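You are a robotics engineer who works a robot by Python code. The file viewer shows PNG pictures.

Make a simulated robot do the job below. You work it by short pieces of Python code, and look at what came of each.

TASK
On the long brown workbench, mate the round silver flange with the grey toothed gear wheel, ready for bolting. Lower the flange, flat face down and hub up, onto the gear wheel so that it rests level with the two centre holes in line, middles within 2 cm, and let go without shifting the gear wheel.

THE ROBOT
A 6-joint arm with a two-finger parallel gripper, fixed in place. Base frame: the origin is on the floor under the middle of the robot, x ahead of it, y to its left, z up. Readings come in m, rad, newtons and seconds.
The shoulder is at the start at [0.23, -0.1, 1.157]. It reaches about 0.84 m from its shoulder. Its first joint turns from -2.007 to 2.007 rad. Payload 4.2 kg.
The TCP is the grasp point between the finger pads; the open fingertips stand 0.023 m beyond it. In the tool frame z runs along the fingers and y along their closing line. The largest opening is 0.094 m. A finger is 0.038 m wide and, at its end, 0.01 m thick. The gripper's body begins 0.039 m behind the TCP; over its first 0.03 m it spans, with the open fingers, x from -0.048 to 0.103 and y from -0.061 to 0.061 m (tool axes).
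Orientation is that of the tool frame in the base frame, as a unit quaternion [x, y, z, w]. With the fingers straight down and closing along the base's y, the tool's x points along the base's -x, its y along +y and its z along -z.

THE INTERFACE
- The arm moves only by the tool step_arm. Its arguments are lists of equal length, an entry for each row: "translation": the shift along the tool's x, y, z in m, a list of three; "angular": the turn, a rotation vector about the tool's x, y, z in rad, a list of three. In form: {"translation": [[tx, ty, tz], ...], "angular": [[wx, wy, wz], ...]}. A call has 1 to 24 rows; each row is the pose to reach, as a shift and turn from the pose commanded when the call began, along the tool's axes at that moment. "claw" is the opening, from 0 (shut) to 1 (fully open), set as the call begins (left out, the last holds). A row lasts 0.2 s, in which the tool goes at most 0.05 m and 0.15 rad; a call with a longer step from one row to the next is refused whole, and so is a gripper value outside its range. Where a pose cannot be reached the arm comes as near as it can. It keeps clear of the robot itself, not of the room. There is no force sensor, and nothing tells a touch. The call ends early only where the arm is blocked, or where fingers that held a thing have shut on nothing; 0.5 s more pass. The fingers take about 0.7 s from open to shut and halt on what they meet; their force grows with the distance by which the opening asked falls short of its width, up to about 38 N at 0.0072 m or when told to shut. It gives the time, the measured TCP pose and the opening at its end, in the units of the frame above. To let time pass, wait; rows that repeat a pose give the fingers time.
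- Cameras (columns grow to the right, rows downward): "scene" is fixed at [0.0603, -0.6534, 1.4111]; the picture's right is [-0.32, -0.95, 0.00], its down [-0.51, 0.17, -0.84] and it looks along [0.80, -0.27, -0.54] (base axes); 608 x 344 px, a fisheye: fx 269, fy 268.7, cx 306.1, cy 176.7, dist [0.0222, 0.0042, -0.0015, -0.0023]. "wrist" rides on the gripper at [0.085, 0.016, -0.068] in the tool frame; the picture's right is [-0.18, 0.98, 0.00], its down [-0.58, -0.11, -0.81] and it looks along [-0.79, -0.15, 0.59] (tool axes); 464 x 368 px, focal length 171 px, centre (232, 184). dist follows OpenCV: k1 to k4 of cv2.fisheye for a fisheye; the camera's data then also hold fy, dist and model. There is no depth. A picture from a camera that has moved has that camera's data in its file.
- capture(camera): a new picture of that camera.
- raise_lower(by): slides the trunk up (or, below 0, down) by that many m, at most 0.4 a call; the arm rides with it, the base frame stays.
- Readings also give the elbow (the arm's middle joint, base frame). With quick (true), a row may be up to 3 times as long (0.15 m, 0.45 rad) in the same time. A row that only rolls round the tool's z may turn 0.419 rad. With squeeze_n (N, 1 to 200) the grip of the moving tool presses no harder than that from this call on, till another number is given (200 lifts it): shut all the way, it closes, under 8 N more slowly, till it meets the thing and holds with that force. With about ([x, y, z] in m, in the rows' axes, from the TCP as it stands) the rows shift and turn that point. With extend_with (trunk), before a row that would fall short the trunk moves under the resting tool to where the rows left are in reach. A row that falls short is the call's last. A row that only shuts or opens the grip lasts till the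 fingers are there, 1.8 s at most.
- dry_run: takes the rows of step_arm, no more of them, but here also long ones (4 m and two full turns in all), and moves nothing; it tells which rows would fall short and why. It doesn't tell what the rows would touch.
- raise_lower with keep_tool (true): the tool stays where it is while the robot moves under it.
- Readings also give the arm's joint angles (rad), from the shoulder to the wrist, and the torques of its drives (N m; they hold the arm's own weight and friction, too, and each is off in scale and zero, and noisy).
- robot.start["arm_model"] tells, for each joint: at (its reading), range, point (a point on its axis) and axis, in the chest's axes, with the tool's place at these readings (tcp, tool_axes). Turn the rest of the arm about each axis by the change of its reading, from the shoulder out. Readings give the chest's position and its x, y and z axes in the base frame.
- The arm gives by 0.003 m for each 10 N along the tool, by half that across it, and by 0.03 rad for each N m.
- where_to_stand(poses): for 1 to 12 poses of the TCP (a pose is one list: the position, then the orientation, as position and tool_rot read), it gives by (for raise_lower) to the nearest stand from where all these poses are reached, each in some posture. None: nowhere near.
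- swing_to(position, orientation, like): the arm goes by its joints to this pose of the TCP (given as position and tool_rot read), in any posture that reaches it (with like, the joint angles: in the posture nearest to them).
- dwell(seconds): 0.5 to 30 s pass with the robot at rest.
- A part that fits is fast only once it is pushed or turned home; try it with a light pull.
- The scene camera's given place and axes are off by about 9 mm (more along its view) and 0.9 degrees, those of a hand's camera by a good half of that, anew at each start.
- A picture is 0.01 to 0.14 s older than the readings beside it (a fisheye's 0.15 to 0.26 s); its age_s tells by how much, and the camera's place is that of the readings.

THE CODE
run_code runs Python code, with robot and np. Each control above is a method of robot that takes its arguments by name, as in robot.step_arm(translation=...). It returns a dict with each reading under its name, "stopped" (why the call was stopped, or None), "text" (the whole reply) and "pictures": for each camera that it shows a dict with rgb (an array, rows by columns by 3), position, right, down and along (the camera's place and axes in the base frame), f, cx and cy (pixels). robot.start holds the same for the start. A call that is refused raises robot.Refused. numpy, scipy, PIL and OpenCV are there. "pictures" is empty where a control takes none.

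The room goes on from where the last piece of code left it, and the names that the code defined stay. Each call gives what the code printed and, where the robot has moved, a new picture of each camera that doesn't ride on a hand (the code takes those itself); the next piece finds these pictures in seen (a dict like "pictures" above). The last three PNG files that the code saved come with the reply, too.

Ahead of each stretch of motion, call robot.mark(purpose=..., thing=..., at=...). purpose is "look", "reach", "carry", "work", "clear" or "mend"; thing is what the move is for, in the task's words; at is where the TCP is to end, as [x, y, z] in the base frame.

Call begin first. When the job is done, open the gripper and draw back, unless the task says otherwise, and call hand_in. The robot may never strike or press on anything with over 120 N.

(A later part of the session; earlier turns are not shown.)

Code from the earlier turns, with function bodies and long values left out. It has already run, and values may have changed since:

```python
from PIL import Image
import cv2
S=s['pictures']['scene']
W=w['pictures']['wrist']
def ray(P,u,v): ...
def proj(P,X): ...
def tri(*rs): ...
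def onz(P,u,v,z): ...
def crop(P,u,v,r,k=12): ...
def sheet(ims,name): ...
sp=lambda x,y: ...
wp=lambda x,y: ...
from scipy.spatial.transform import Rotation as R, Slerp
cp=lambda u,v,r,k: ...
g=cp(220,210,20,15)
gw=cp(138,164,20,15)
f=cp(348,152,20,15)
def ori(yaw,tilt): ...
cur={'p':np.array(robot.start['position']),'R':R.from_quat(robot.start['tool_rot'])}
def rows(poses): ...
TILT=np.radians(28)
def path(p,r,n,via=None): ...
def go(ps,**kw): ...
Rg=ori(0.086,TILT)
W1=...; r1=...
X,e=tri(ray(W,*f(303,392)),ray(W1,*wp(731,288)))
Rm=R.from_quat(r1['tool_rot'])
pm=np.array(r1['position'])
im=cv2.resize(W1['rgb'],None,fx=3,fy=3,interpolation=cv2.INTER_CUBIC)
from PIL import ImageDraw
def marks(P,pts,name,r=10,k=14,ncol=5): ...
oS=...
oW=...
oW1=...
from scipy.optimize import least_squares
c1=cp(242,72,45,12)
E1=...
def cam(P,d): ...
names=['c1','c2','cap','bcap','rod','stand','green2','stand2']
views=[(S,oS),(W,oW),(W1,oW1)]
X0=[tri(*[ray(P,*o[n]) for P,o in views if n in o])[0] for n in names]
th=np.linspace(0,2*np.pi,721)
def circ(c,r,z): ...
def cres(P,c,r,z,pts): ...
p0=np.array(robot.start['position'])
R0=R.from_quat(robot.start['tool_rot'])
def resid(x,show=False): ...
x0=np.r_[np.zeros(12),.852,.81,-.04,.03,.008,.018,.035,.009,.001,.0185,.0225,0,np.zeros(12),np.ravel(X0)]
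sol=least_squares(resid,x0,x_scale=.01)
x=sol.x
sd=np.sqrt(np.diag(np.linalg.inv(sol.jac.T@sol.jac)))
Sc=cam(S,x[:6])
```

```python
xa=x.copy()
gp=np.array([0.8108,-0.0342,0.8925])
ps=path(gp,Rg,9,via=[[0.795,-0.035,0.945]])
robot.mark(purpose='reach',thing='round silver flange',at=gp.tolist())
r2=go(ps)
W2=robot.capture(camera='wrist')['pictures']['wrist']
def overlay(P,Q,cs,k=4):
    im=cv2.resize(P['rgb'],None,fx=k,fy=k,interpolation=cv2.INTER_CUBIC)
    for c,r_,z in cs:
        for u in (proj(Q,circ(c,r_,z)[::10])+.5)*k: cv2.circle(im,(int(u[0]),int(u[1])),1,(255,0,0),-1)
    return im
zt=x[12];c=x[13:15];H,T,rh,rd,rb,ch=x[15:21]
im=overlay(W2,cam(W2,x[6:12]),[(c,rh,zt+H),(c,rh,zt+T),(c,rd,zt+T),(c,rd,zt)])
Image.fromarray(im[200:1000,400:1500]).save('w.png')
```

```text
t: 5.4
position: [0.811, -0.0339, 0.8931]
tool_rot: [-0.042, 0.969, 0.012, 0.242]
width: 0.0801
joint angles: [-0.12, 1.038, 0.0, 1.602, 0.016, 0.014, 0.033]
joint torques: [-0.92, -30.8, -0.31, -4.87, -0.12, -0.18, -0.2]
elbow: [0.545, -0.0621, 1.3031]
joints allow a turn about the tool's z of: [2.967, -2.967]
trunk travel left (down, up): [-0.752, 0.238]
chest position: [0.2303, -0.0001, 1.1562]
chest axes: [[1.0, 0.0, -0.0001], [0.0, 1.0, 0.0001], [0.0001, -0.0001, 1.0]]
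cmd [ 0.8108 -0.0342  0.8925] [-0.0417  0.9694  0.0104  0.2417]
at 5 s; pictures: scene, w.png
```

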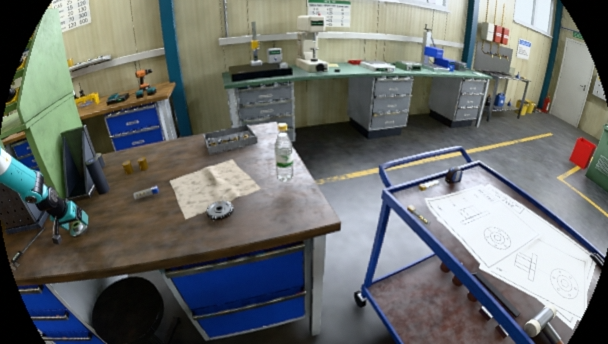

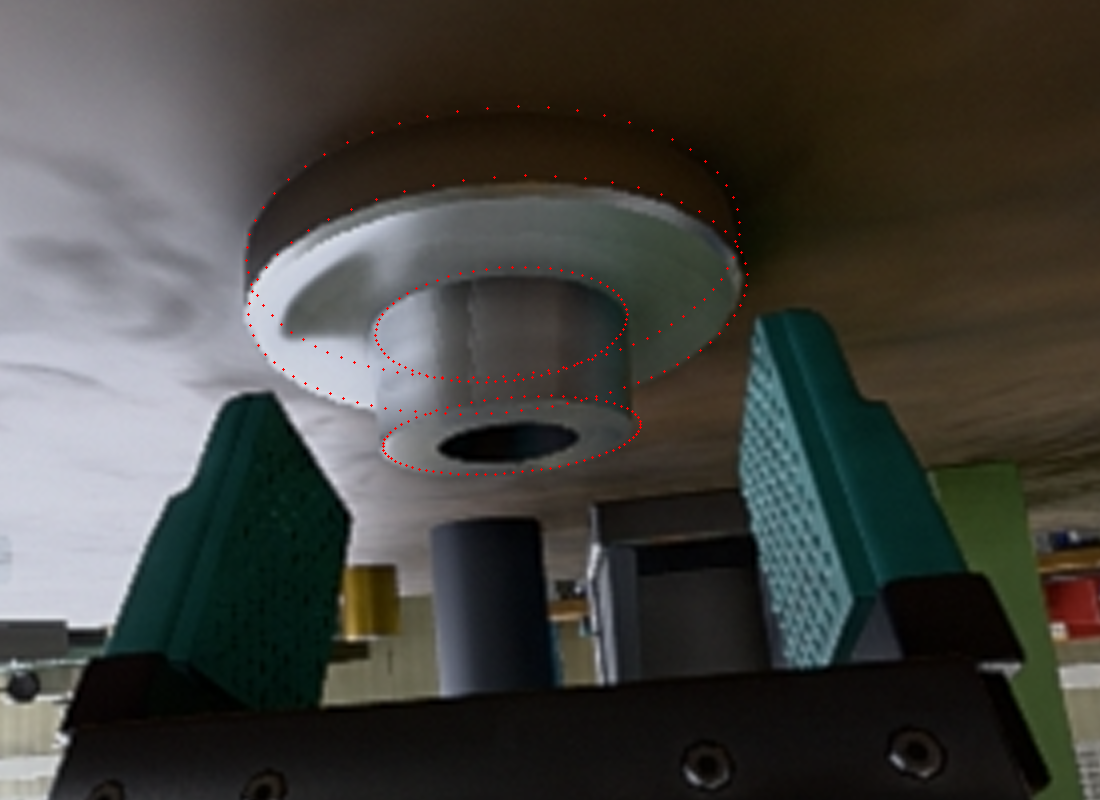

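```python
gp2=gp+[0,0,-0.001]
robot.mark(purpose='reach',thing='round silver flange',at=gp2.tolist())
r3=go([(gp2,Rg)]*5,claw=0.0)
W3=robot.capture(camera='wrist')['pictures']['wrist']
im=overlay(W3,cam(W3,x[6:12]),[(c,rh,zt+H),(c,rh,zt+T),(c,rd,zt+T),(c,rd,zt)])
Image.fromarray(im[200:1000,400:1500]).save('w.png')
G=np.array([0.761,-0.588]);yawG=np.arctan2(G[1]+.1,G[0]-.23);Rp=ori(yawG,TILT)
rad=np.array([np.cos(yawG),np.sin(yawG),0])
hov=np.array([*G,0.975])-0.025*rad
ps=path(hov,Rp,22,via=[[0.81,-0.034,1.01],[0.80,-0.10,1.02],[0.76,-0.50,1.02]])
print(hov,robot.dry_run(**rows(ps))['text'])
print(np.array([p for p,_ in ps]),np.linalg.norm(np.diff([p for p,_ in ps],axis=0),axis=1).max())
```

```text
t: 6.4
position: [0.8101, -0.0344, 0.8913]
tool_rot: [-0.041, 0.969, 0.013, 0.242]
width: 0.0412
joint angles: [-0.119, 1.04, 0.0, 1.6, 0.014, 0.012, 0.031]
joint torques: [-0.75, -29.82, -0.29, -5.5, -0.26, -0.14, -0.24]
elbow: [0.545, -0.0621, 1.3031]
joints allow a turn about the tool's z of: [2.967, -2.967]
trunk travel left (down, up): [-0.752, 0.238]
chest position: [0.2303, -0.0001, 1.1562]
chest axes: [[1.0, 0.0, -0.0001], [0.0, 1.0, 0.0], [0.0001, 0.0, 1.0]]
cmd [ 0.8108 -0.0342  0.8915] [-0.0417  0.9694  0.0104  0.2417]
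[ 0.7426 -0.5711  0.975 ] every row is in reach
[[ 0.8108 -0.0342  0.8943]
 [ 0.8107 -0.0344  0.9022]
 [ 0.8105 -0.0353  0.9139]
 [ 0.8101 -0.0378  0.9281]
 [ 0.8093 -0.0431  0.9434]
 [ 0.808  -0.0528  0.9586]
 [ 0.806  -0.0684  0.9726]
 [ 0.8032 -0.0913  0.9848]
 [ 0.7995 -0.1225  0.9946]
 [ 0.795  -0.1619  1.0019]
 [ 0.7896 -0.2088  1.0067]
 [ 0.7836 -0.2613  1.009 ]
 [ 0.7772 -0.3167  1.0092]
 [ 0.7706 -0.3718  1.0074]
 [ 0.7644 -0.4233  1.0041]
 [ 0.7586 -0.4685  0.9996]
 [ 0.7536 -0.5053  0.9943]
 [ 0.7496 -0.533   0.9887]
 [ 0.7464 -0.5519  0.9835]
 [ 0.7443 -0.5634  0.979 ]
 [ 0.743  -0.5693  0.9761]
 [ 0.7426 -0.5711  0.975 ]] 0.05574853230547343
at 6 s; pictures: scene, w.png
```

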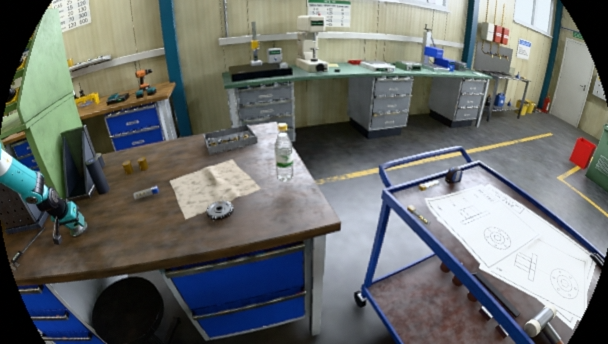

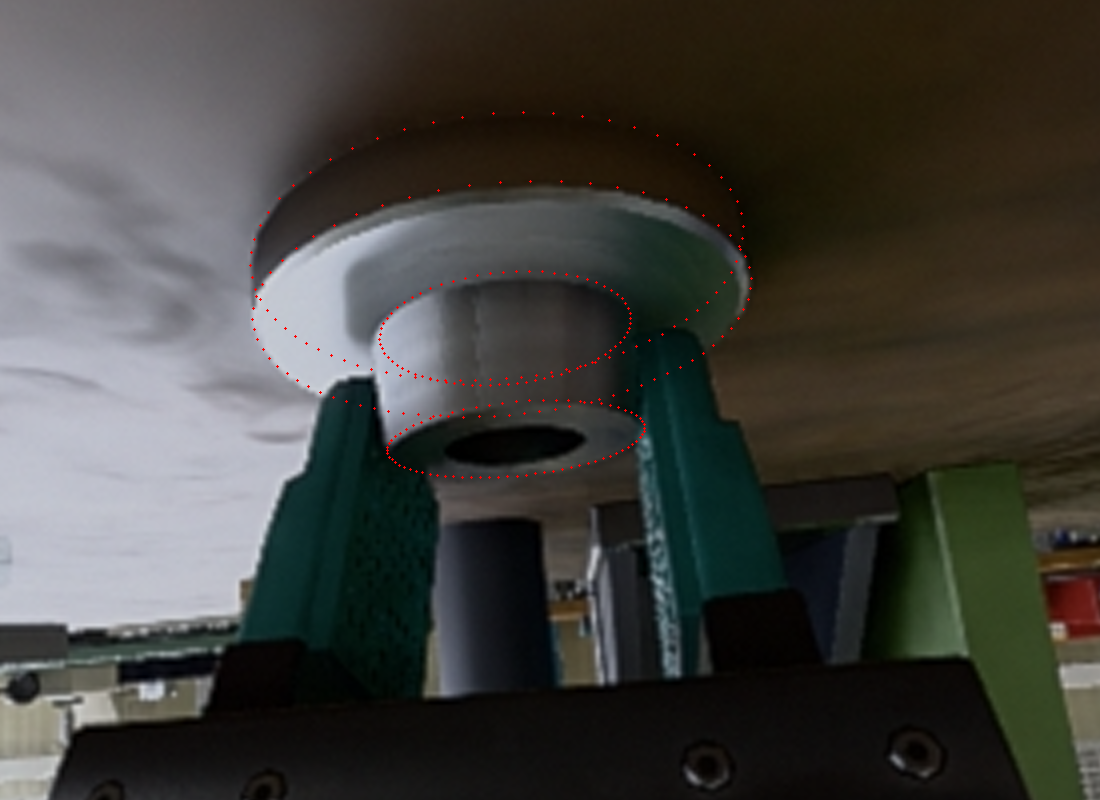

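```python
hov=np.array([*G,0.985])-0.025*rad
def path2(p,r,n,via,a=0.25):
    pts=[cur['p']]+[np.array(v) for v in via]+[np.array(p)]
    s=np.linspace(0,1,400)[:,None];q=list(pts)
    while len(q)>1:q=[u*(1-s)+v*s for u,v in zip(q[:-1],q[1:])]
    q=q[0];L=np.r_[0,np.cumsum(np.linalg.norm(np.diff(q,axis=0),axis=1))];L/=L[-1]
    t=(np.arange(n)+.5)/n;v=np.minimum(1,np.minimum(t,1-t)/a);fr=np.cumsum(v)/v.sum()
    sl=Slerp([0,1],R.concatenate([cur['R'],r]))
    P=np.stack([np.interp(fr,L,q[:,i]) for i in range(3)],1)
    hz=np.cumsum(np.linalg.norm(np.diff(np.vstack([cur['p'],P])[:,:2],axis=0),axis=1));hz/=hz[-1]
    return [(a_,sl(min(1,b_))) for a_,b_ in zip(P,hz)]
ps=path2(hov,Rp,24,[[0.81,-0.034,1.01],[0.80,-0.10,1.02],[0.76,-0.50,1.01]])
d=robot.dry_run(**rows(ps))['text'];print(d)
if 'every row' in d:
    robot.mark(purpose='carry',thing='round silver flange',at=hov.tolist())
    r4=go(ps)
    W4=robot.capture(camera='wrist')['pictures']['wrist']
    Image.fromarray(W4['rgb']).resize((1392,1104),Image.BICUBIC).save('w.png')
```

```text
every row is in reach
t: 8.1
position: [0.8027, -0.0835, 0.9802]
tool_rot: [-0.005, 0.97, 0.003, 0.243]
width: 0.0001
joint angles: [-0.033, 0.82, 0.0, 1.707, 0.007, 0.124, 0.023]
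joint torques: [-1.17, -28.38, -0.37, -5.93, 0.01, -0.19, -0.21]
elbow: [0.5115, -0.0904, 1.3692]
joints allow a turn about the tool's z of: [2.967, -2.967]
trunk travel left (down, up): [-0.752, 0.238]
chest position: [0.2303, -0.0001, 1.1562]
chest axes: [[1.0, 0.0001, 0.0], [-0.0001, 1.0, 0.0001], [0.0, -0.0001, 1.0]]
stopped in row 7: the held thing left the tool; the commanded pose is now the measured one
cmd [ 0.8027 -0.0835  0.9802] [-0.005  0.97   0.003  0.243]
at 8 s; pictures: scene, w.png
```

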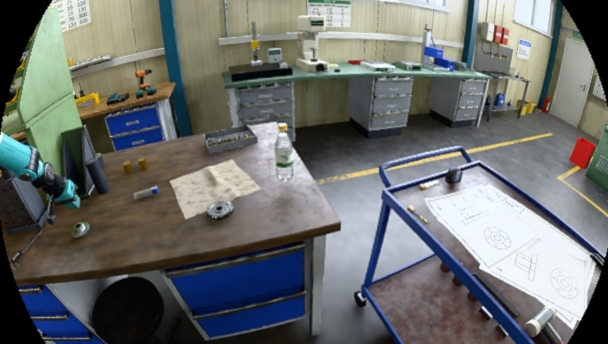

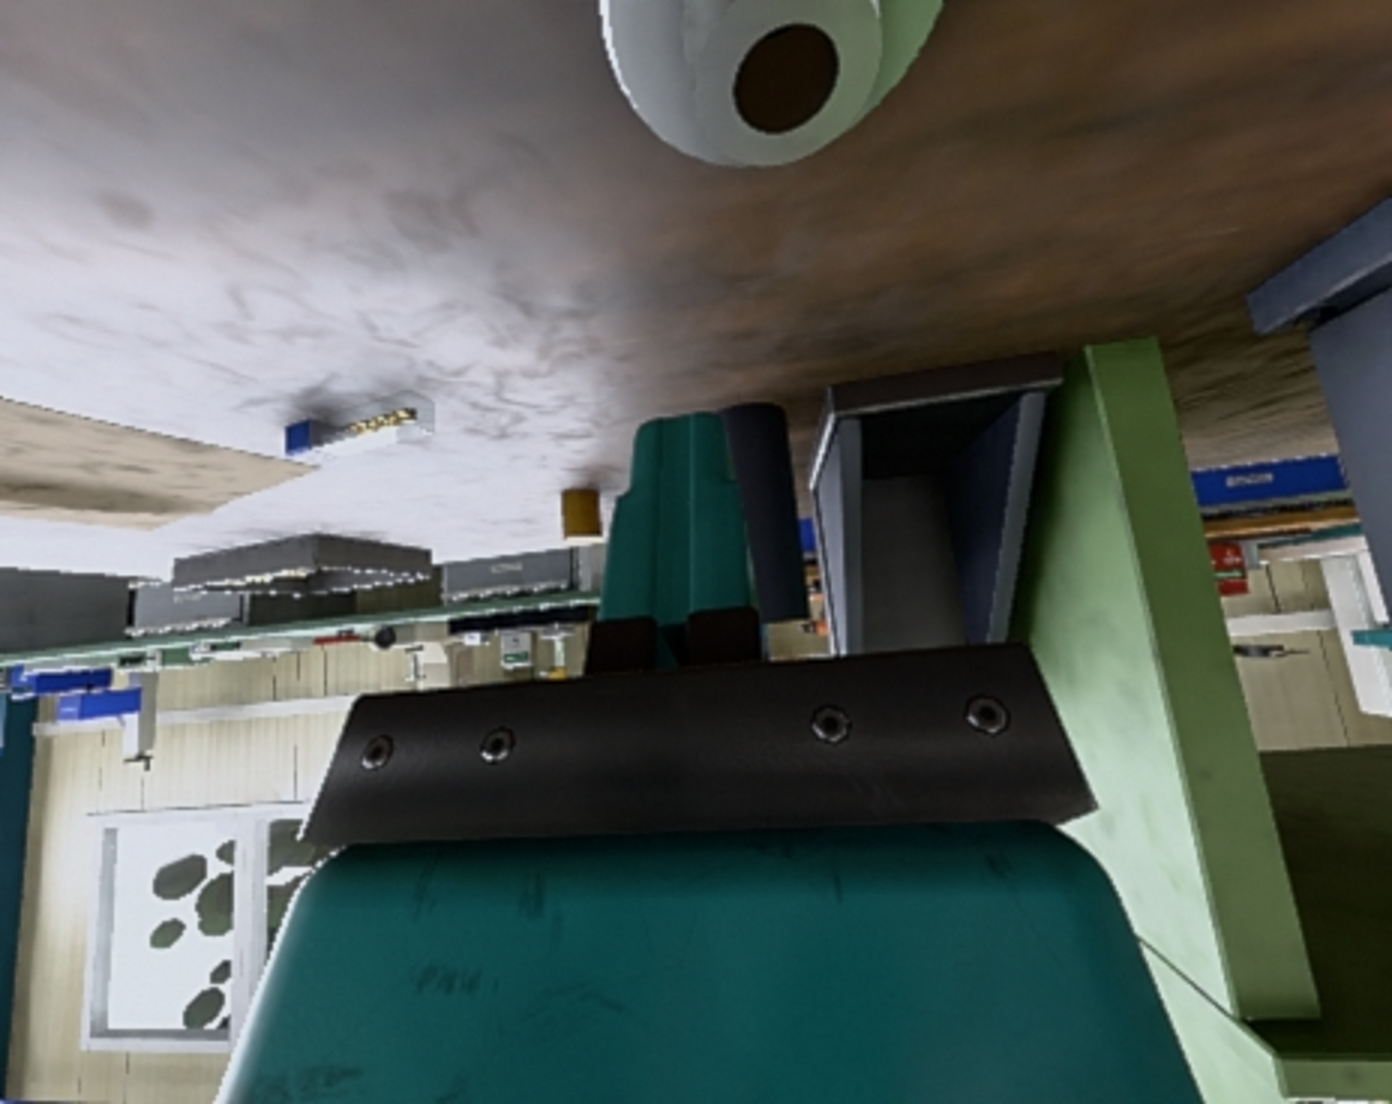

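```python
dw=x[6:12]
Q4=cam(W4,dw)
print('now',onz(Q4,*wp(786,78),zt+H))
for p in [(735,95),(800,24),(838,62),(772,133)]: print(onz(Q4,*wp(*p),zt+H))
S4=seen['scene']
sheet([crop(S,79,228,20,15),crop(S4,79,228,20,15)],'a.png')
Image.fromarray(W3['rgb']).crop((150,65,300,215)).resize((1200,1200),Image.BICUBIC).point(lambda v:int(255*(v/255)**.6)).save('b.png')
Image.fromarray(W2['rgb']).crop((150,65,300,215)).resize((1200,1200),Image.BICUBIC).point(lambda v:int(255*(v/255)**.6)).save('c.png')
print(np.array([p for p,_ in ps[:8]]))
```

```text
now [ 0.7936 -0.0499  0.8784]
[ 0.7947 -0.0615  0.8784]
[ 0.7836 -0.0473  0.8784]
[ 0.7928 -0.0386  0.8784]
[ 0.806  -0.053   0.8784]
[[ 0.8108 -0.0342  0.8943]
 [ 0.8107 -0.0344  0.9027]
 [ 0.8104 -0.0357  0.9167]
 [ 0.8097 -0.04    0.9357]
 [ 0.808  -0.0522  0.9577]
 [ 0.8051 -0.0759  0.9768]
 [ 0.8014 -0.1068  0.9894]
 [ 0.7976 -0.1393  0.997 ]]
at 8 s; pictures: a.png, b.png, c.png
```

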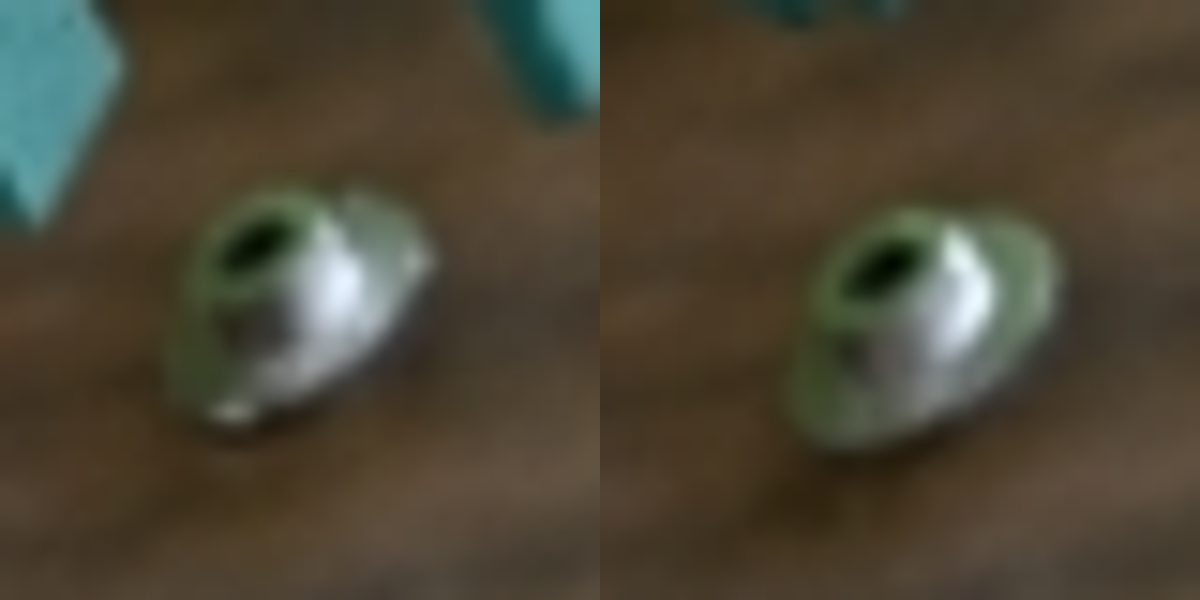

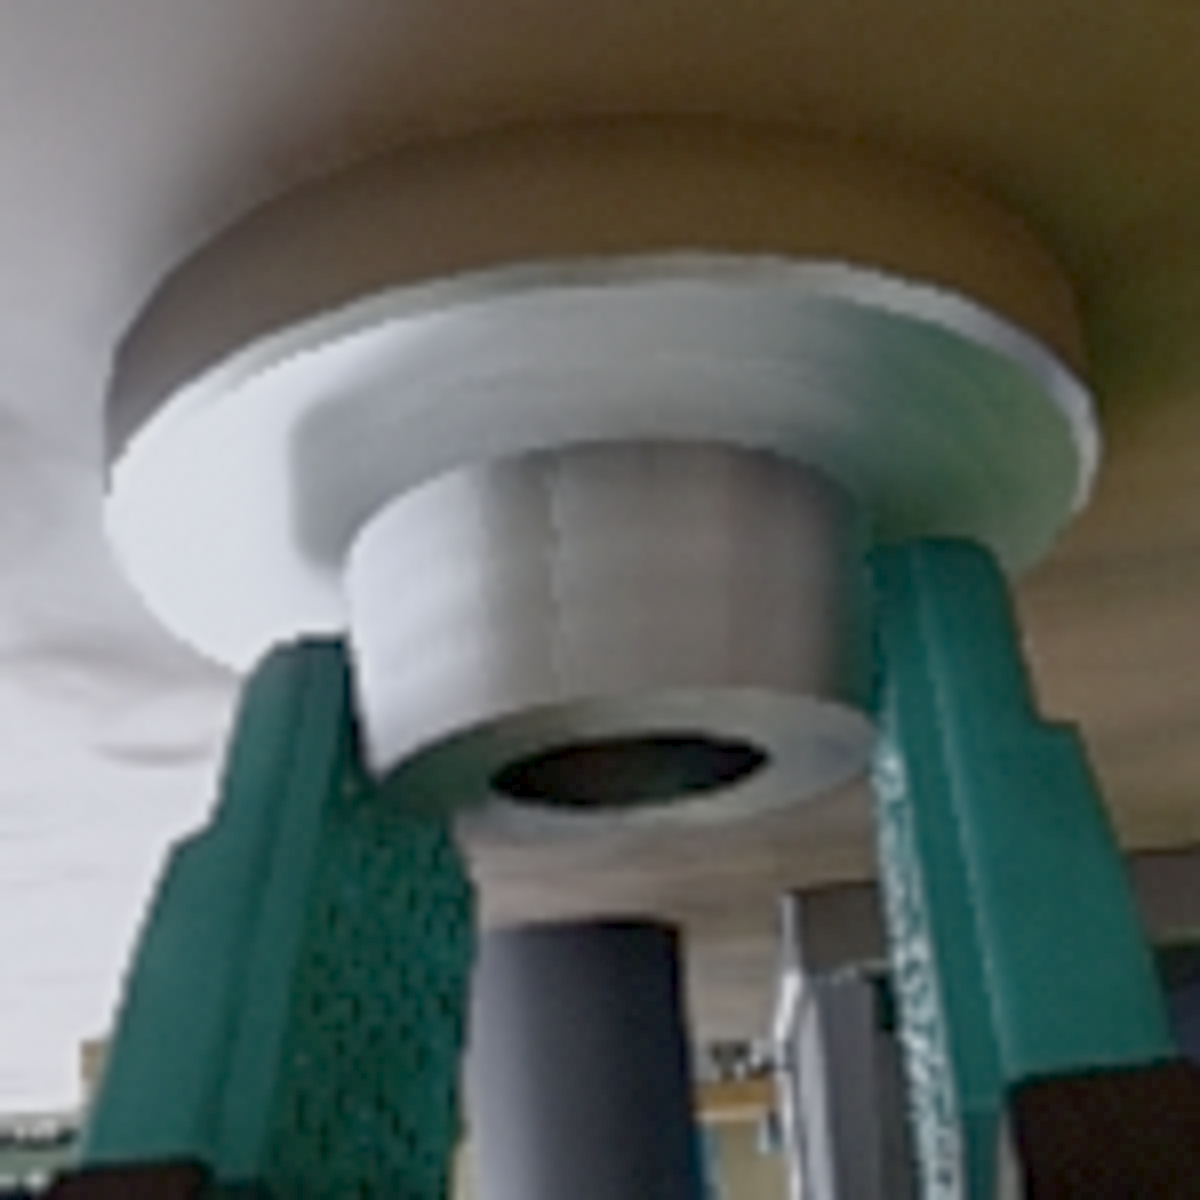

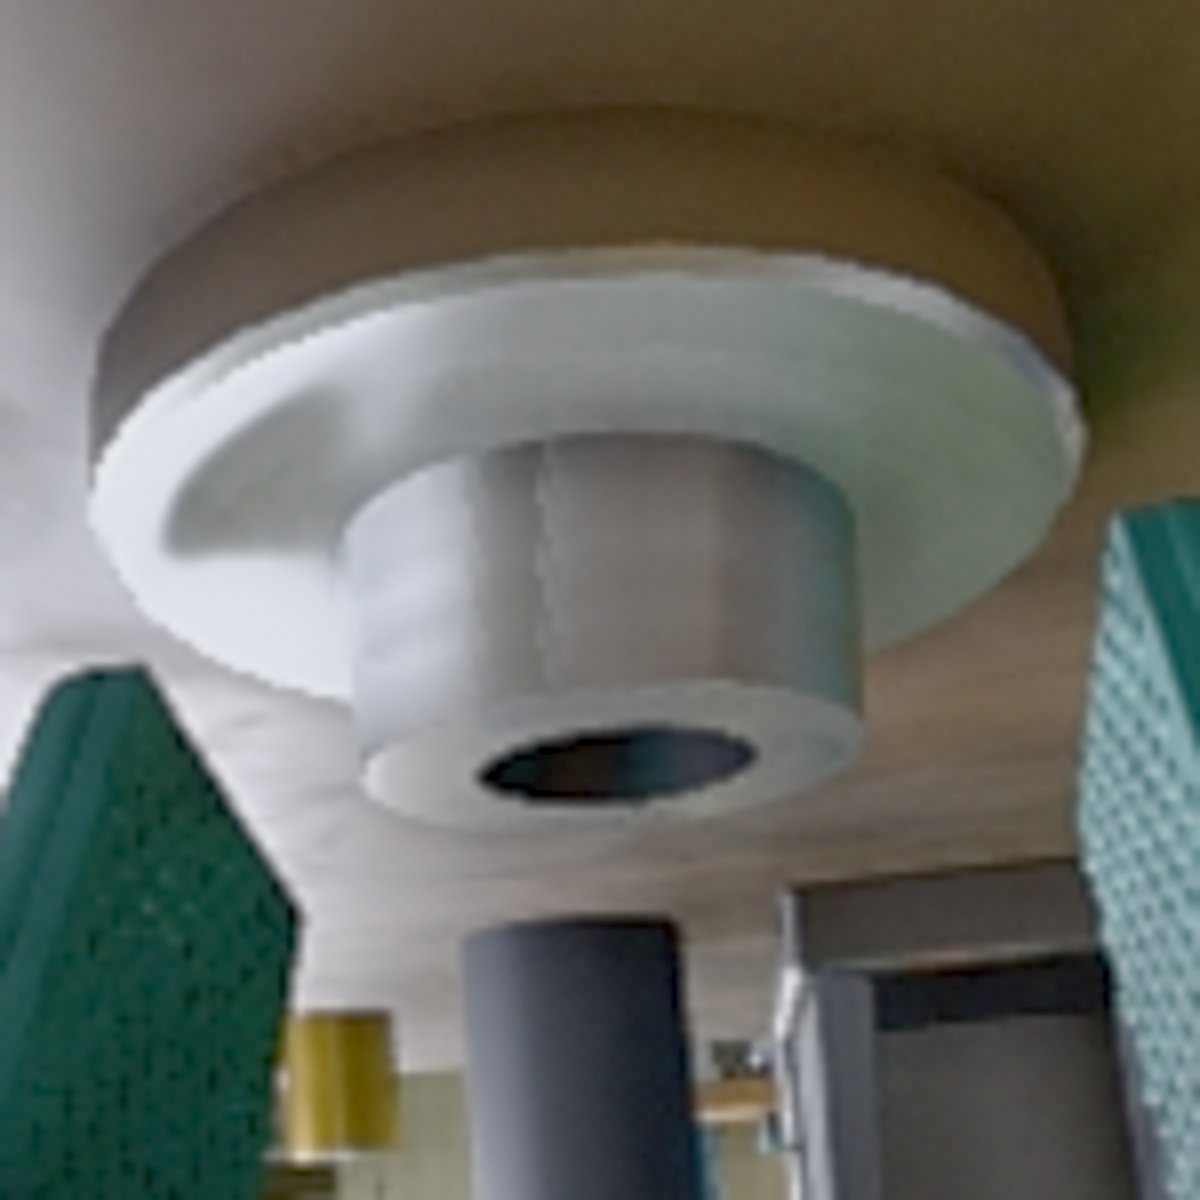

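```python
c2=lambda x_,y_:(150+x_/8-.5,65+y_/8-.5)
E2={'top':[(362,775),(420,735),(540,695),(680,678),(800,690),(862,725),(830,768),(700,812),(560,830),(430,818)],
'bore':[(476,778),(540,745),(640,727),(720,733),(755,752),(700,787),(600,802),(520,797)],
'base':[(345,530),(400,480),(490,447),(610,431),(720,440),(800,466),(850,505)],
'disc':[(92,495),(150,415),(260,340),(400,280),(540,249),(680,241),(820,252),(940,285),(1040,350),(1087,430)],
'bot':[(100,335),(160,260),(280,185),(420,130),(560,107),(700,105),(850,130),(980,190),(1055,265)]}
oW2={'green2':((1015+400)/4-.5,(464+200)/4-.5)}
oW4={'c2':wp(321,466),'cap':wp(303,438),'stand':wp(1246,294),'green2':wp(1156,337)}
views=[(S,oS),(W,oW),(W1,oW1),(W2,oW2),(W4,oW4)]
def resid2(x,show=False):
    ds,dw=x[:6],x[6:12];zt=x[12];c=x[13:15];H,T,rh,rd,rb,ch=x[15:21];fw,fz,fy=x[21:24];es=x[24:48].reshape(4,6);cn=x[48:50];Xs=x[50:].reshape(-1,3)
    C=[cam(S,ds)]+[cam(P,dw+e) for (P,_),e in zip(views[1:],es)]
    r={}
    r['pri']=np.r_[ds[:3]/[.006,.006,.009],ds[3:]/.01,dw[:3]/[.003,.003,.005],dw[3:]/.006,np.ravel(es/([.0005]*3+[.0015]*3)),(fw-.0185)/.001,(fz-.0225)/.0007,fy/.0007,(ch-.001)/.0005]
    for n,X in zip(names,Xs):
        r[n]=np.concatenate([(proj(Q,X)[0]-o[n])/.6 for Q,(_,o) in zip(C,views) if n in o])
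        if n in('stand','green2','stand2'): r[n+'z']=[(X[2]-zt)/.0007]
        if n in('c1','c2'): r[n+'z']=[(X[2]-zt-.001)/.0015]
    r['hole']=np.concatenate([(proj(Q,[*c,zt+H])[0]-o['hole'])/.4 for Q,(_,o) in list(zip(C,views))[:2]])
    for k,rr,z in[('top',rh,H),('bore',rb,H),('base',rh,T),('disc',rd,T-ch),('bot',rd,0)]:
        r[k]=cres(C[2],c,rr,zt+z,[c1(*p) for p in E1[k]])/.7
        r[k+'2']=cres(C[3],c,rr,zt+z,[c2(*p) for p in E2[k]])/.7
    r['new']=cres(C[4],cn,rb,zt+H,[wp(*p) for p in [(735,95),(800,24),(838,62),(772,133)]])/.7
    for i,(Q,o,pp,RR,wd) in enumerate([(cam(W,dw),oW,p0,R0,.0941),(cam(W1,dw),oW1,pm,Rm,.0801)]):
        h=wd/2+fy
        r['f%d'%i]=np.concatenate([(proj(Q,pp+RR.apply(v))[0]-o[n])/1. for n,v in[('fa',[fw,-h,fz]),('fb',[-fw,-h,fz]),('fc',[fw,h,fz]),('fd',[-fw,h,fz])]])
    r['fS']=(proj(C[0],p0+R0.apply([fw,.047+fy,fz]))[0]-(61.2,222.9))/.8
    if show:
        for k,v in r.items():print(k,np.round(v,1))
    return np.concatenate([np.ravel(v) for v in r.values()])
sol=least_squares(resid2,np.r_[xa[:24],np.zeros(24),.7936,-.05,xa[36:]],x_scale=.01);x=sol.x;resid2(x,True)
sd=np.sqrt(np.diag(np.linalg.inv(sol.jac.T@sol.jac)))
print('ds',x[:6],'dw',x[6:12],sd[6:12]);print('zt,c,H,T,rh,rd,rb,ch',x[12:24],sd[12:24]);print('new',x[48:50])
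R3=R.from_quat(r3['tool_rot']);p3=np.array(r3['position'])
print('corner',p3+R3.apply([x[21],0,x[22]]),'hubtop in tool',R3.inv().apply(np.r_[x[13:15],x[12]+x[15]]-p3))
Sc=cam(S,x[:6]);Wc=cam(W,x[6:12]+x[24:30])
for h in(.012,.016,.02):
    print(onz(Sc,*g(287,275),x[12]+h),[onz(Wc,*gw(*p),x[12]+h)[:2] for p in [(160,340),(215,240),(263,228),(310,222),(250,452)]])
```

```text
pri [ 0.3 -0.1  0.1 -1.7 -0.6  0.5  0.3 -1.  -0.4 -1.3  1.8  0.7  0.2 -0.2
 -0.3  0.5  0.4  0.  -0.6  0.   0.9 -0.3 -0.4 -0.1  0.4 -0.3 -0.6 -0.
  0.6 -0.  -0.   0.5  0.1 -0.6 -0.2 -0.1 -0.8  0.1 -0.4 -1.4]
c1 [ 0.1 -0.6  0.1 -0.6]
c1z [0.]
c2 [ 0.5  0.8  0.  -0.2  1.  -0.3 -0.7  0.6]
c2z [0.2]
cap [-0.   0.6 -0.3 -0.4 -0.3  0.2  0.4  0.2]
bcap [-0. -0. -0. -0.]
rod [ 0.9 -1.   0.5 -0.4 -0.1 -0.1]
stand [-0.9 -0.1  0.4 -0.2  0.2  0.3]
standz [0.]
green2 [-0.5  1.  -0.3 -0.2  0.6 -1.3 -0.1  0.2]
green2z [0.6]
stand2 [-1.4  0.7  0.5 -1.5 -0.6  0.6]
stand2z [-0.1]
hole [-0.3  0.   0.7  0.8]
top [-1.4 -0.5 -0.3 -0.2 -0.8 -0.8  0.  -0.4 -0.6 -0.1  0.3  0.4  0. ]
top2 [ 0.2 -1.4 -0.4  0.3 -0.1 -1.4 -1.9 -1.1 -0.3 -0.5]
bore [ 0.2 -0.5  0.2  0.2 -0.1 -0.5 -0.   0.3]
bore2 [ 0.9 -0.9 -0.4 -0.6 -0.6 -0.6 -0.7 -0.7]
base [1.3 0.9 0.2 0.4 0.5 1.3 1.6]
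base2 [ 1.8  0.9  0.1 -0.5 -0.9 -0.8  1. ]
disc [ 0.6  1.3 -0.2  0.1  0.2 -0.2  0.4  1.2 -0.6 -0. ]
disc2 [ 0.3 -2.  -2.2 -0.6  0.3  0.5  0.8  0.7 -0.2  0.1]
bot [-1.  -1.2 -0.1 -0.3 -0.4]
bot2 [ 0.5 -0.2 -0.9  0.1  0.2  0.5  0.7  0.5  0.8]
new [0.2 0.3 0.2 0.5]
f0 [-0.3 -0.4 -0.5 -1.1 -1.  -0.8 -0.2  0.4]
f1 [ 0.3 -0.2  0.  -0.6  0.8  0.7  1.1  1.7]
fS [ 0.3 -0.3]
ds [ 0.0015 -0.0006  0.0008 -0.0175 -0.0063  0.0049] dw [ 0.0009 -0.0031 -0.0018 -0.0079  0.0106  0.004 ] [0.0004 0.0008 0.0016 0.0028 0.0025 0.0023]
zt,c,H,T,rh,rd,rb,ch [ 0.8507  0.8099 -0.0344  0.0274  0.009   0.0208  0.0397  0.0115  0.0003
  0.0177  0.0226 -0.0003] [0.0011 0.0018 0.0005 0.0003 0.0003 0.0002 0.0004 0.0002 0.0003 0.0004
 0.0007 0.0006]
new [ 0.7962 -0.0501]
corner [ 0.8051 -0.0347  0.8631] hubtop in tool [ 0.0064 -0.0001  0.0115]
[ 0.7695 -0.5885  0.8627] [array([ 0.744 , -0.6294]), array([ 0.7219, -0.602 ]), array([ 0.7208, -0.5916]), array([ 0.721 , -0.5825]), array([ 0.7771, -0.6338])]
[ 0.7644 -0.589   0.8667] [array([ 0.7403, -0.6251]), array([ 0.7184, -0.598 ]), array([ 0.7173, -0.5878]), array([ 0.7176, -0.5787]), array([ 0.773 , -0.6295])]
[ 0.7592 -0.5895  0.8707] [array([ 0.7366, -0.6208]), array([ 0.715 , -0.5941]), array([ 0.7139, -0.584 ]), array([ 0.7141, -0.575 ]), array([ 0.7689, -0.6252])]
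at 8 s; pictures: none, as the robot has not moved
```

```python
xb=x.copy();dw=x[6:12];zt=x[12];H,T,rh,rd,rb,ch=x[15:21];cn=x[48:50]
G=np.array([0.762,-0.589]);yawG=np.arctan2(G[1]+.1,G[0]-.2303);rad=np.array([np.cos(yawG),np.sin(yawG),0])
for t in (17,19,20,21,22,24):
    o=ori(yawG,np.radians(t)); offs=np.arange(-.012,.0201,.002)
    print(t,robot.dry_run(**rows([(np.array([*G,0.907])+k*rad,o) for k in offs]))['text'][:150])
print(list(enumerate(np.round(offs,3).tolist(),1)))
```

```text
17 would fall short: row 4, 5, 6, 7, 8, 9, 10, 11, 12, 13, 14, 15, 16, 17 (row 4: the arm is stretched; short by 0.005 m and 0.0 rad; no clear posture re
19 would fall short: row 7, 8, 9, 10, 11, 12, 13, 14, 15, 16, 17 (row 7: the arm is stretched; short by 0.005 m and 0.0 rad; no clear posture reaches the
20 would fall short: row 8, 9, 10, 11, 12, 13, 14, 15, 16, 17 (row 8: the arm is stretched; short by 0.004 m and 0.0 rad; no clear posture reaches the la
21 would fall short: row 9, 10, 11, 12, 13, 14, 15, 16, 17 (row 9: the arm is stretched; short by 0.004 m and 0.0 rad; no clear posture reaches the last 
22 would fall short: row 11, 12, 13, 14, 15, 16, 17 (row 11: the arm is stretched; short by 0.005 m and 0.0 rad; no clear posture reaches the last pose f
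24 would fall short: row 13, 14, 15, 16, 17 (row 13: the arm is stretched; short by 0.003 m and 0.0 rad; no clear posture reaches the last pose from here
[(1, -0.012), (2, -0.01), (3, -0.008), (4, -0.006), (5, -0.004), (6, -0.002), (7, 0.0), (8, 0.002), (9, 0.004), (10, 0.006), (11, 0.008), (12, 0.01), (13, 0.012), (14, 0.014), (15, 0.016), (16, 0.018), (17, 0.02)]
at 8 s; pictures: scene
```

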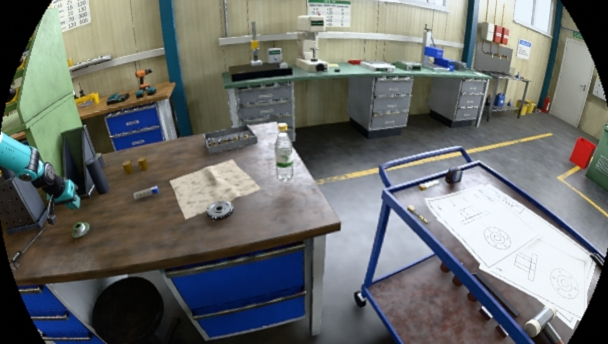

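```python
TILT=np.radians(23)
yawF=np.arctan2(cn[1]+.1,cn[0]-.2303);Rg=ori(yawF,TILT);rF=np.array([np.cos(yawF),np.sin(yawF),0])
gp=np.array([*cn,0.8877])-0.001*rF
ps=path(gp,Rg,12,via=[[gp[0],gp[1],0.975],[gp[0],gp[1],0.93]])
robot.mark(purpose='mend',thing='round silver flange',at=gp.tolist())
r5=go(ps,claw=0.72)
W5=robot.capture(camera='wrist')['pictures']['wrist']
def fl(c,z): return [(c,rh,z+H),(c,rb,z+H),(c,rh,z+T),(c,rd,z+T),(c,rd,z)]
def gam(im): return Image.fromarray(im).point(lambda v:int(255*(v/255)**.7))
gam(overlay(W5,cam(W5,dw),fl(cn,zt))[200:1000,400:1500]).save('w.png')
```

```text
t: 10.9
position: [0.7943, -0.0489, 0.8901]
tool_rot: [-0.043, 0.979, 0.009, 0.198]
width: 0.0673
joint angles: [-0.089, 1.026, 0.0, 1.618, 0.0, 0.098, 0.002]
joint torques: [-0.05, -26.72, -0.21, -4.67, 0.06, -0.02, -0.22]
elbow: [0.5515, -0.0734, 1.3064]
joints allow a turn about the tool's z of: [2.967, -2.967]
trunk travel left (down, up): [-0.752, 0.238]
chest position: [0.2301, -0.0, 1.1563]
chest axes: [[1.0, -0.0001, 0.0001], [0.0001, 1.0, 0.0], [-0.0001, 0.0, 1.0]]
cmd [ 0.7952 -0.0502  0.8877] [-0.0431  0.979   0.0088  0.1992]
at 11 s; pictures: scene, w.png
```

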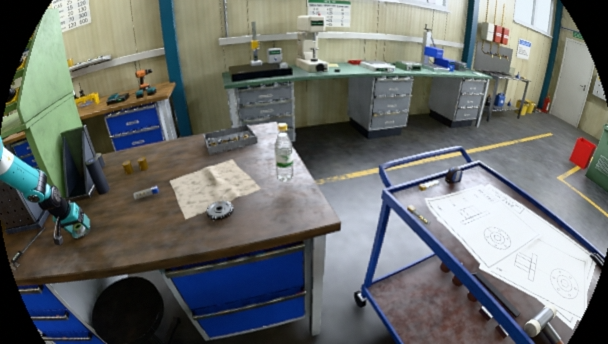

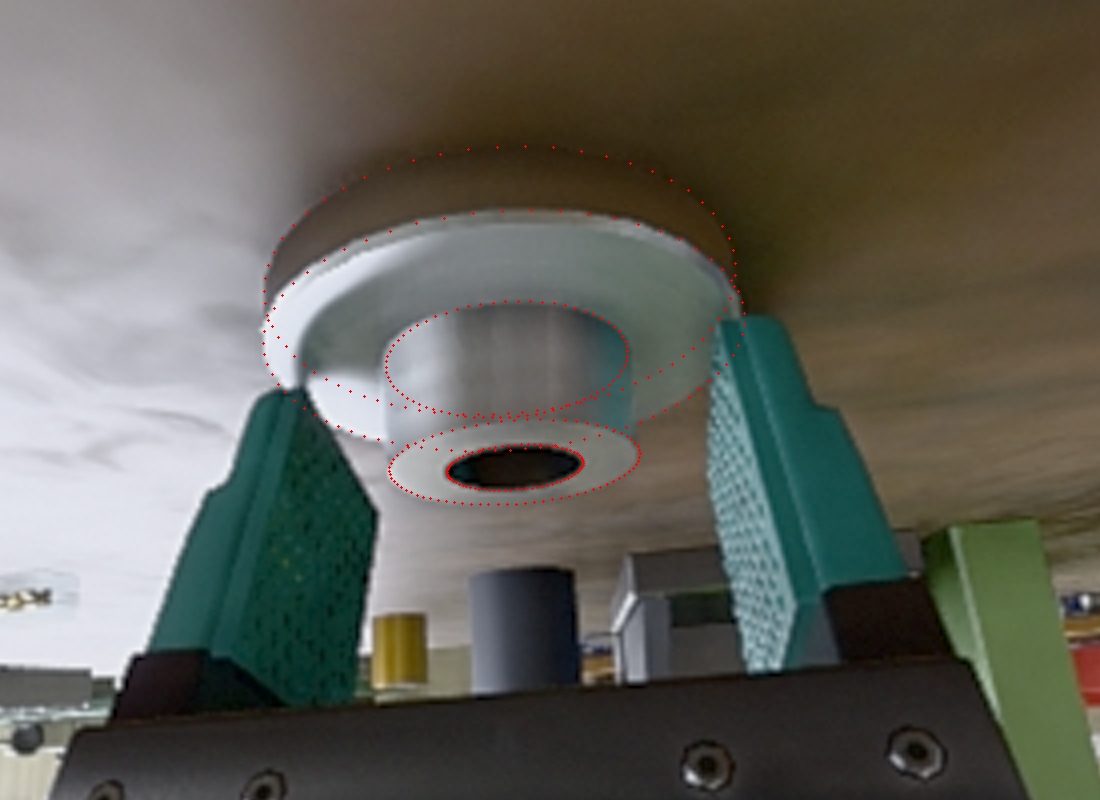

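```python
Q5=cam(W5,dw)
o4=lambda a,b:((a+400)/4-.5,(b+200)/4-.5)
for p in [(305,387),(722,320)]: print(onz(Q5,*o4(*p),zt+T)[:2]-cn)
Q3=cam(W3,dw)
for p in [(345,635),(872,545)]: print('before',onz(Q3,*c2(*p),zt+T+.0007)[:2]-xb[13:15])
R5=R.from_quat(r5['tool_rot']);p5=np.array(r5['position'])
print('model corner',p5+R5.apply([xb[21],0,xb[22]])-[*cn,zt+T])
sheet([gam(np.array(crop(W5,176,146,20,15))),gam(np.array(crop(W5,280,130,20,15)))],'a.png')
```

```text
[-0.0014 -0.0357]
[-0.009   0.0352]
before [ 0.0067 -0.025 ]
before [0.0012 0.022 ]
model corner [-0.0094  0.0006  0.0027]
at 11 s; pictures: a.png
```

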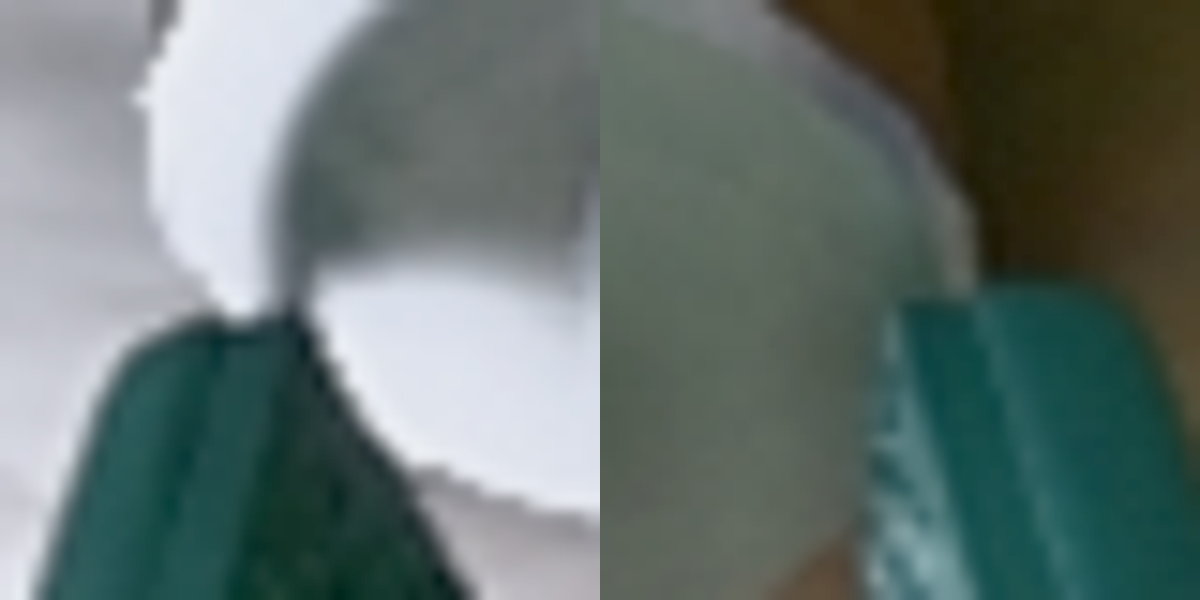

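```python
gp=np.array([0.7905,-0.0497,0.8910])
robot.mark(purpose='mend',thing='round silver flange',at=gp.tolist())
r6=go([(np.array([0.7942,-0.0496,0.8912]),Rg),(gp+[0.001,0,0.0003],Rg),(gp,Rg)])
r7=go([(gp,Rg)],claw=0.0)
W7=robot.capture(camera='wrist')['pictures']['wrist']
gam(overlay(W7,cam(W7,dw),fl(cn,zt))[200:1000,400:1500]).save('w.png')
```

```text
t: 11.8
position: [0.7905, -0.0493, 0.8905]
tool_rot: [-0.043, 0.979, 0.009, 0.198]
width: 0.0679
joint angles: [-0.091, 1.014, 0.0, 1.641, 0.0, 0.087, 0.002]
joint torques: [-1.3, -30.11, -0.36, -4.9, 0.02, -0.14, -0.14]
elbow: [0.5469, -0.0706, 1.3125]
joints allow a turn about the tool's z of: [2.967, -2.967]
trunk travel left (down, up): [-0.752, 0.238]
chest position: [0.2303, -0.0001, 1.1562]
chest axes: [[1.0, 0.0, 0.0], [0.0, 1.0, 0.0], [0.0, 0.0, 1.0]]
cmd [ 0.7905 -0.0497  0.891 ] [-0.0431  0.979   0.0088  0.1992]
t: 12.6
position: [0.7907, -0.0494, 0.8907]
tool_rot: [-0.043, 0.979, 0.009, 0.198]
width: 0.0409
joint angles: [-0.091, 1.014, 0.0, 1.641, -0.002, 0.087, 0.002]
joint torques: [-0.84, -29.65, -0.27, -5.09, -0.07, -0.03, -0.24]
elbow: [0.5469, -0.0706, 1.3125]
joints allow a turn about the tool's z of: [2.967, -2.967]
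trunk travel left (down, up): [-0.752, 0.238]
chest position: [0.2303, -0.0001, 1.1562]
chest axes: [[1.0, 0.0, -0.0001], [0.0, 1.0, 0.0001], [0.0001, -0.0001, 1.0]]
cmd [ 0.7905 -0.0497  0.891 ] [-0.0431  0.979   0.0088  0.1992]
at 13 s; pictures: scene, w.png
```

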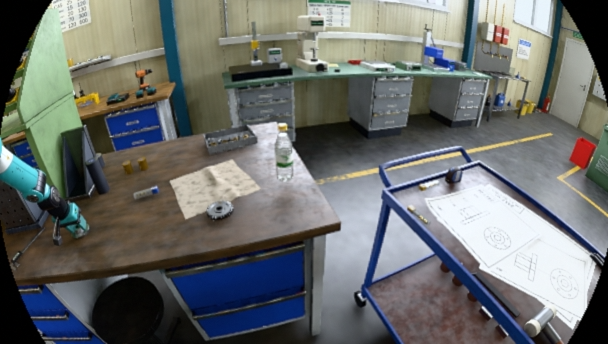

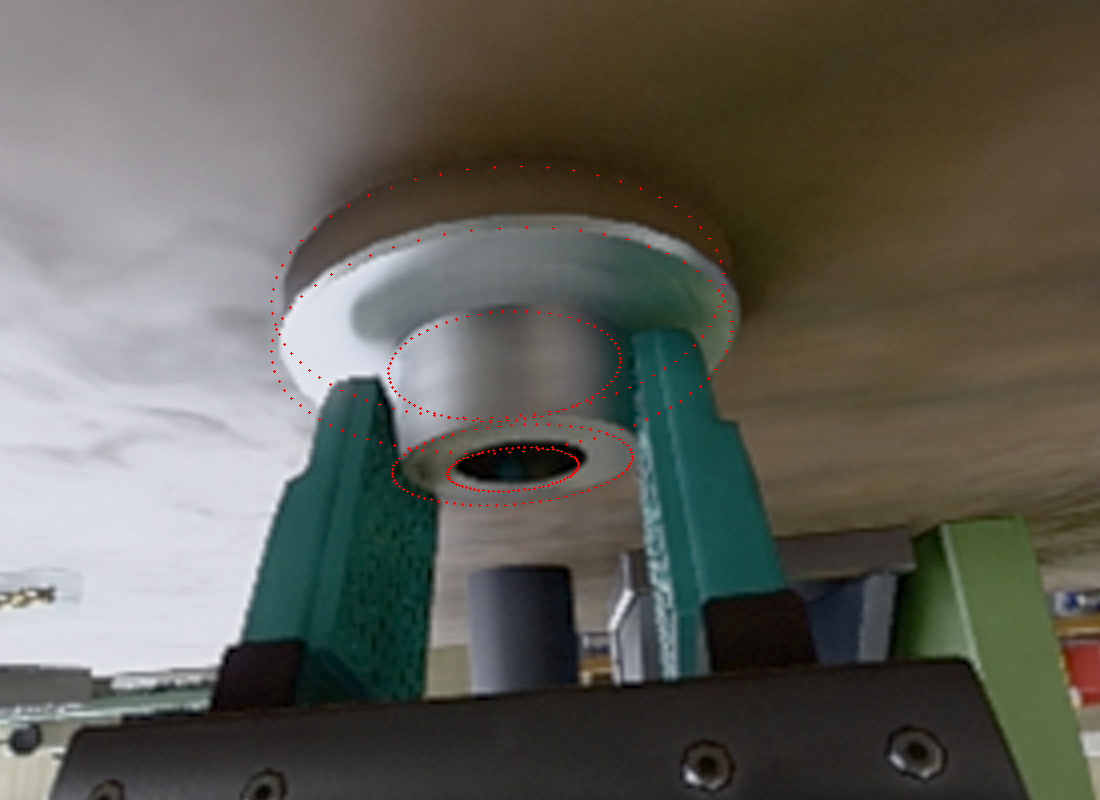

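```python
up=gp+[0,0,0.025]
robot.mark(purpose='carry',thing='round silver flange',at=up.tolist())
r8=go(path(up,Rg,5))
W8=robot.capture(camera='wrist')['pictures']['wrist']
cc=lambda P:gam(np.array(Image.fromarray(P['rgb']).crop((155,70,300,200)).resize((725,650),Image.BICUBIC)))
sheet([cc(W7),cc(W8)],'w.png')
```

```text
t: 13.9
position: [0.7903, -0.0498, 0.9146]
tool_rot: [-0.044, 0.979, 0.01, 0.198]
width: 0.0409
joint angles: [-0.091, 0.956, 0.0, 1.662, 0.0, 0.124, 0.002]
joint torques: [-0.81, -31.17, -0.38, -6.11, -0.14, -0.12, -0.2]
elbow: [0.5359, -0.0708, 1.3305]
joints allow a turn about the tool's z of: [2.967, -2.967]
trunk travel left (down, up): [-0.752, 0.238]
chest position: [0.2304, -0.0001, 1.1562]
chest axes: [[1.0, 0.0, -0.0001], [0.0, 1.0, 0.0001], [0.0001, -0.0001, 1.0]]
cmd [ 0.7905 -0.0497  0.916 ] [-0.0431  0.979   0.0088  0.1992]
at 14 s; pictures: scene, w.png
```

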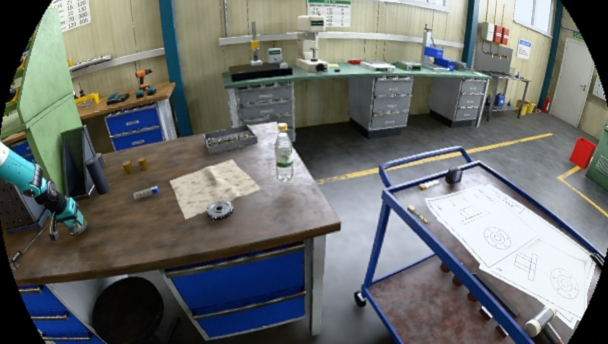

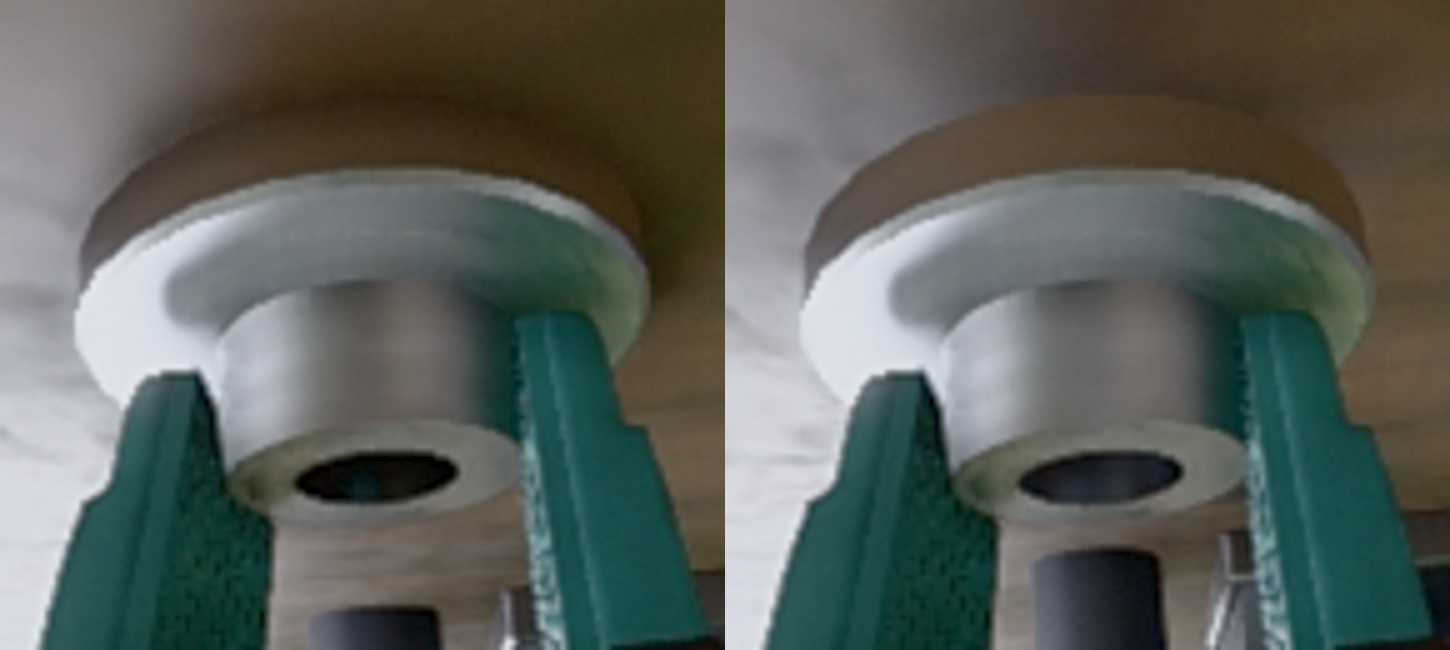

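```python
Rp=ori(yawG,TILT)
hov=np.array([*G,0.976])-0.018*rad
ps=path2(hov,Rp,24,[[0.79,-0.06,0.97],[0.78,-0.20,0.975],[0.755,-0.48,0.98]],a=0.33)
d=robot.dry_run(**rows(ps))['text'];print(d)
if 'every row' in d:
    robot.mark(purpose='carry',thing='round silver flange',at=hov.tolist())
    r9=go(ps)
    W9=robot.capture(camera='wrist')['pictures']['wrist']
    Image.fromarray(W9['rgb']).resize((1392,1104),Image.BICUBIC).save('w.png')
    Image.fromarray(W9['rgb']).crop((150,0,330,130)).resize((1440,1040),Image.BICUBIC).save('a.png')
```

```text
every row is in reach
t: 19.1
position: [0.7487, -0.5767, 0.9746]
tool_rot: [0.358, 0.913, -0.07, 0.186]
width: 0.0409
joint angles: [0.745, 1.216, 0.0, 0.819, -0.005, 0.705, 0.005]
joint torques: [-0.93, -37.3, -0.32, -8.9, 0.01, -0.2, -0.18]
elbow: [0.4787, -0.3313, 1.2421]
joints allow a turn about the tool's z of: [2.967, -2.967]
trunk travel left (down, up): [-0.752, 0.238]
chest position: [0.2303, -0.0002, 1.1562]
chest axes: [[1.0, 0.0, -0.0001], [0.0, 1.0, 0.0002], [0.0001, -0.0002, 1.0]]
cmd [ 0.7488 -0.5768  0.976 ] [ 0.356   0.913  -0.0724  0.1857]
at 19 s; pictures: scene, w.png, a.png
```

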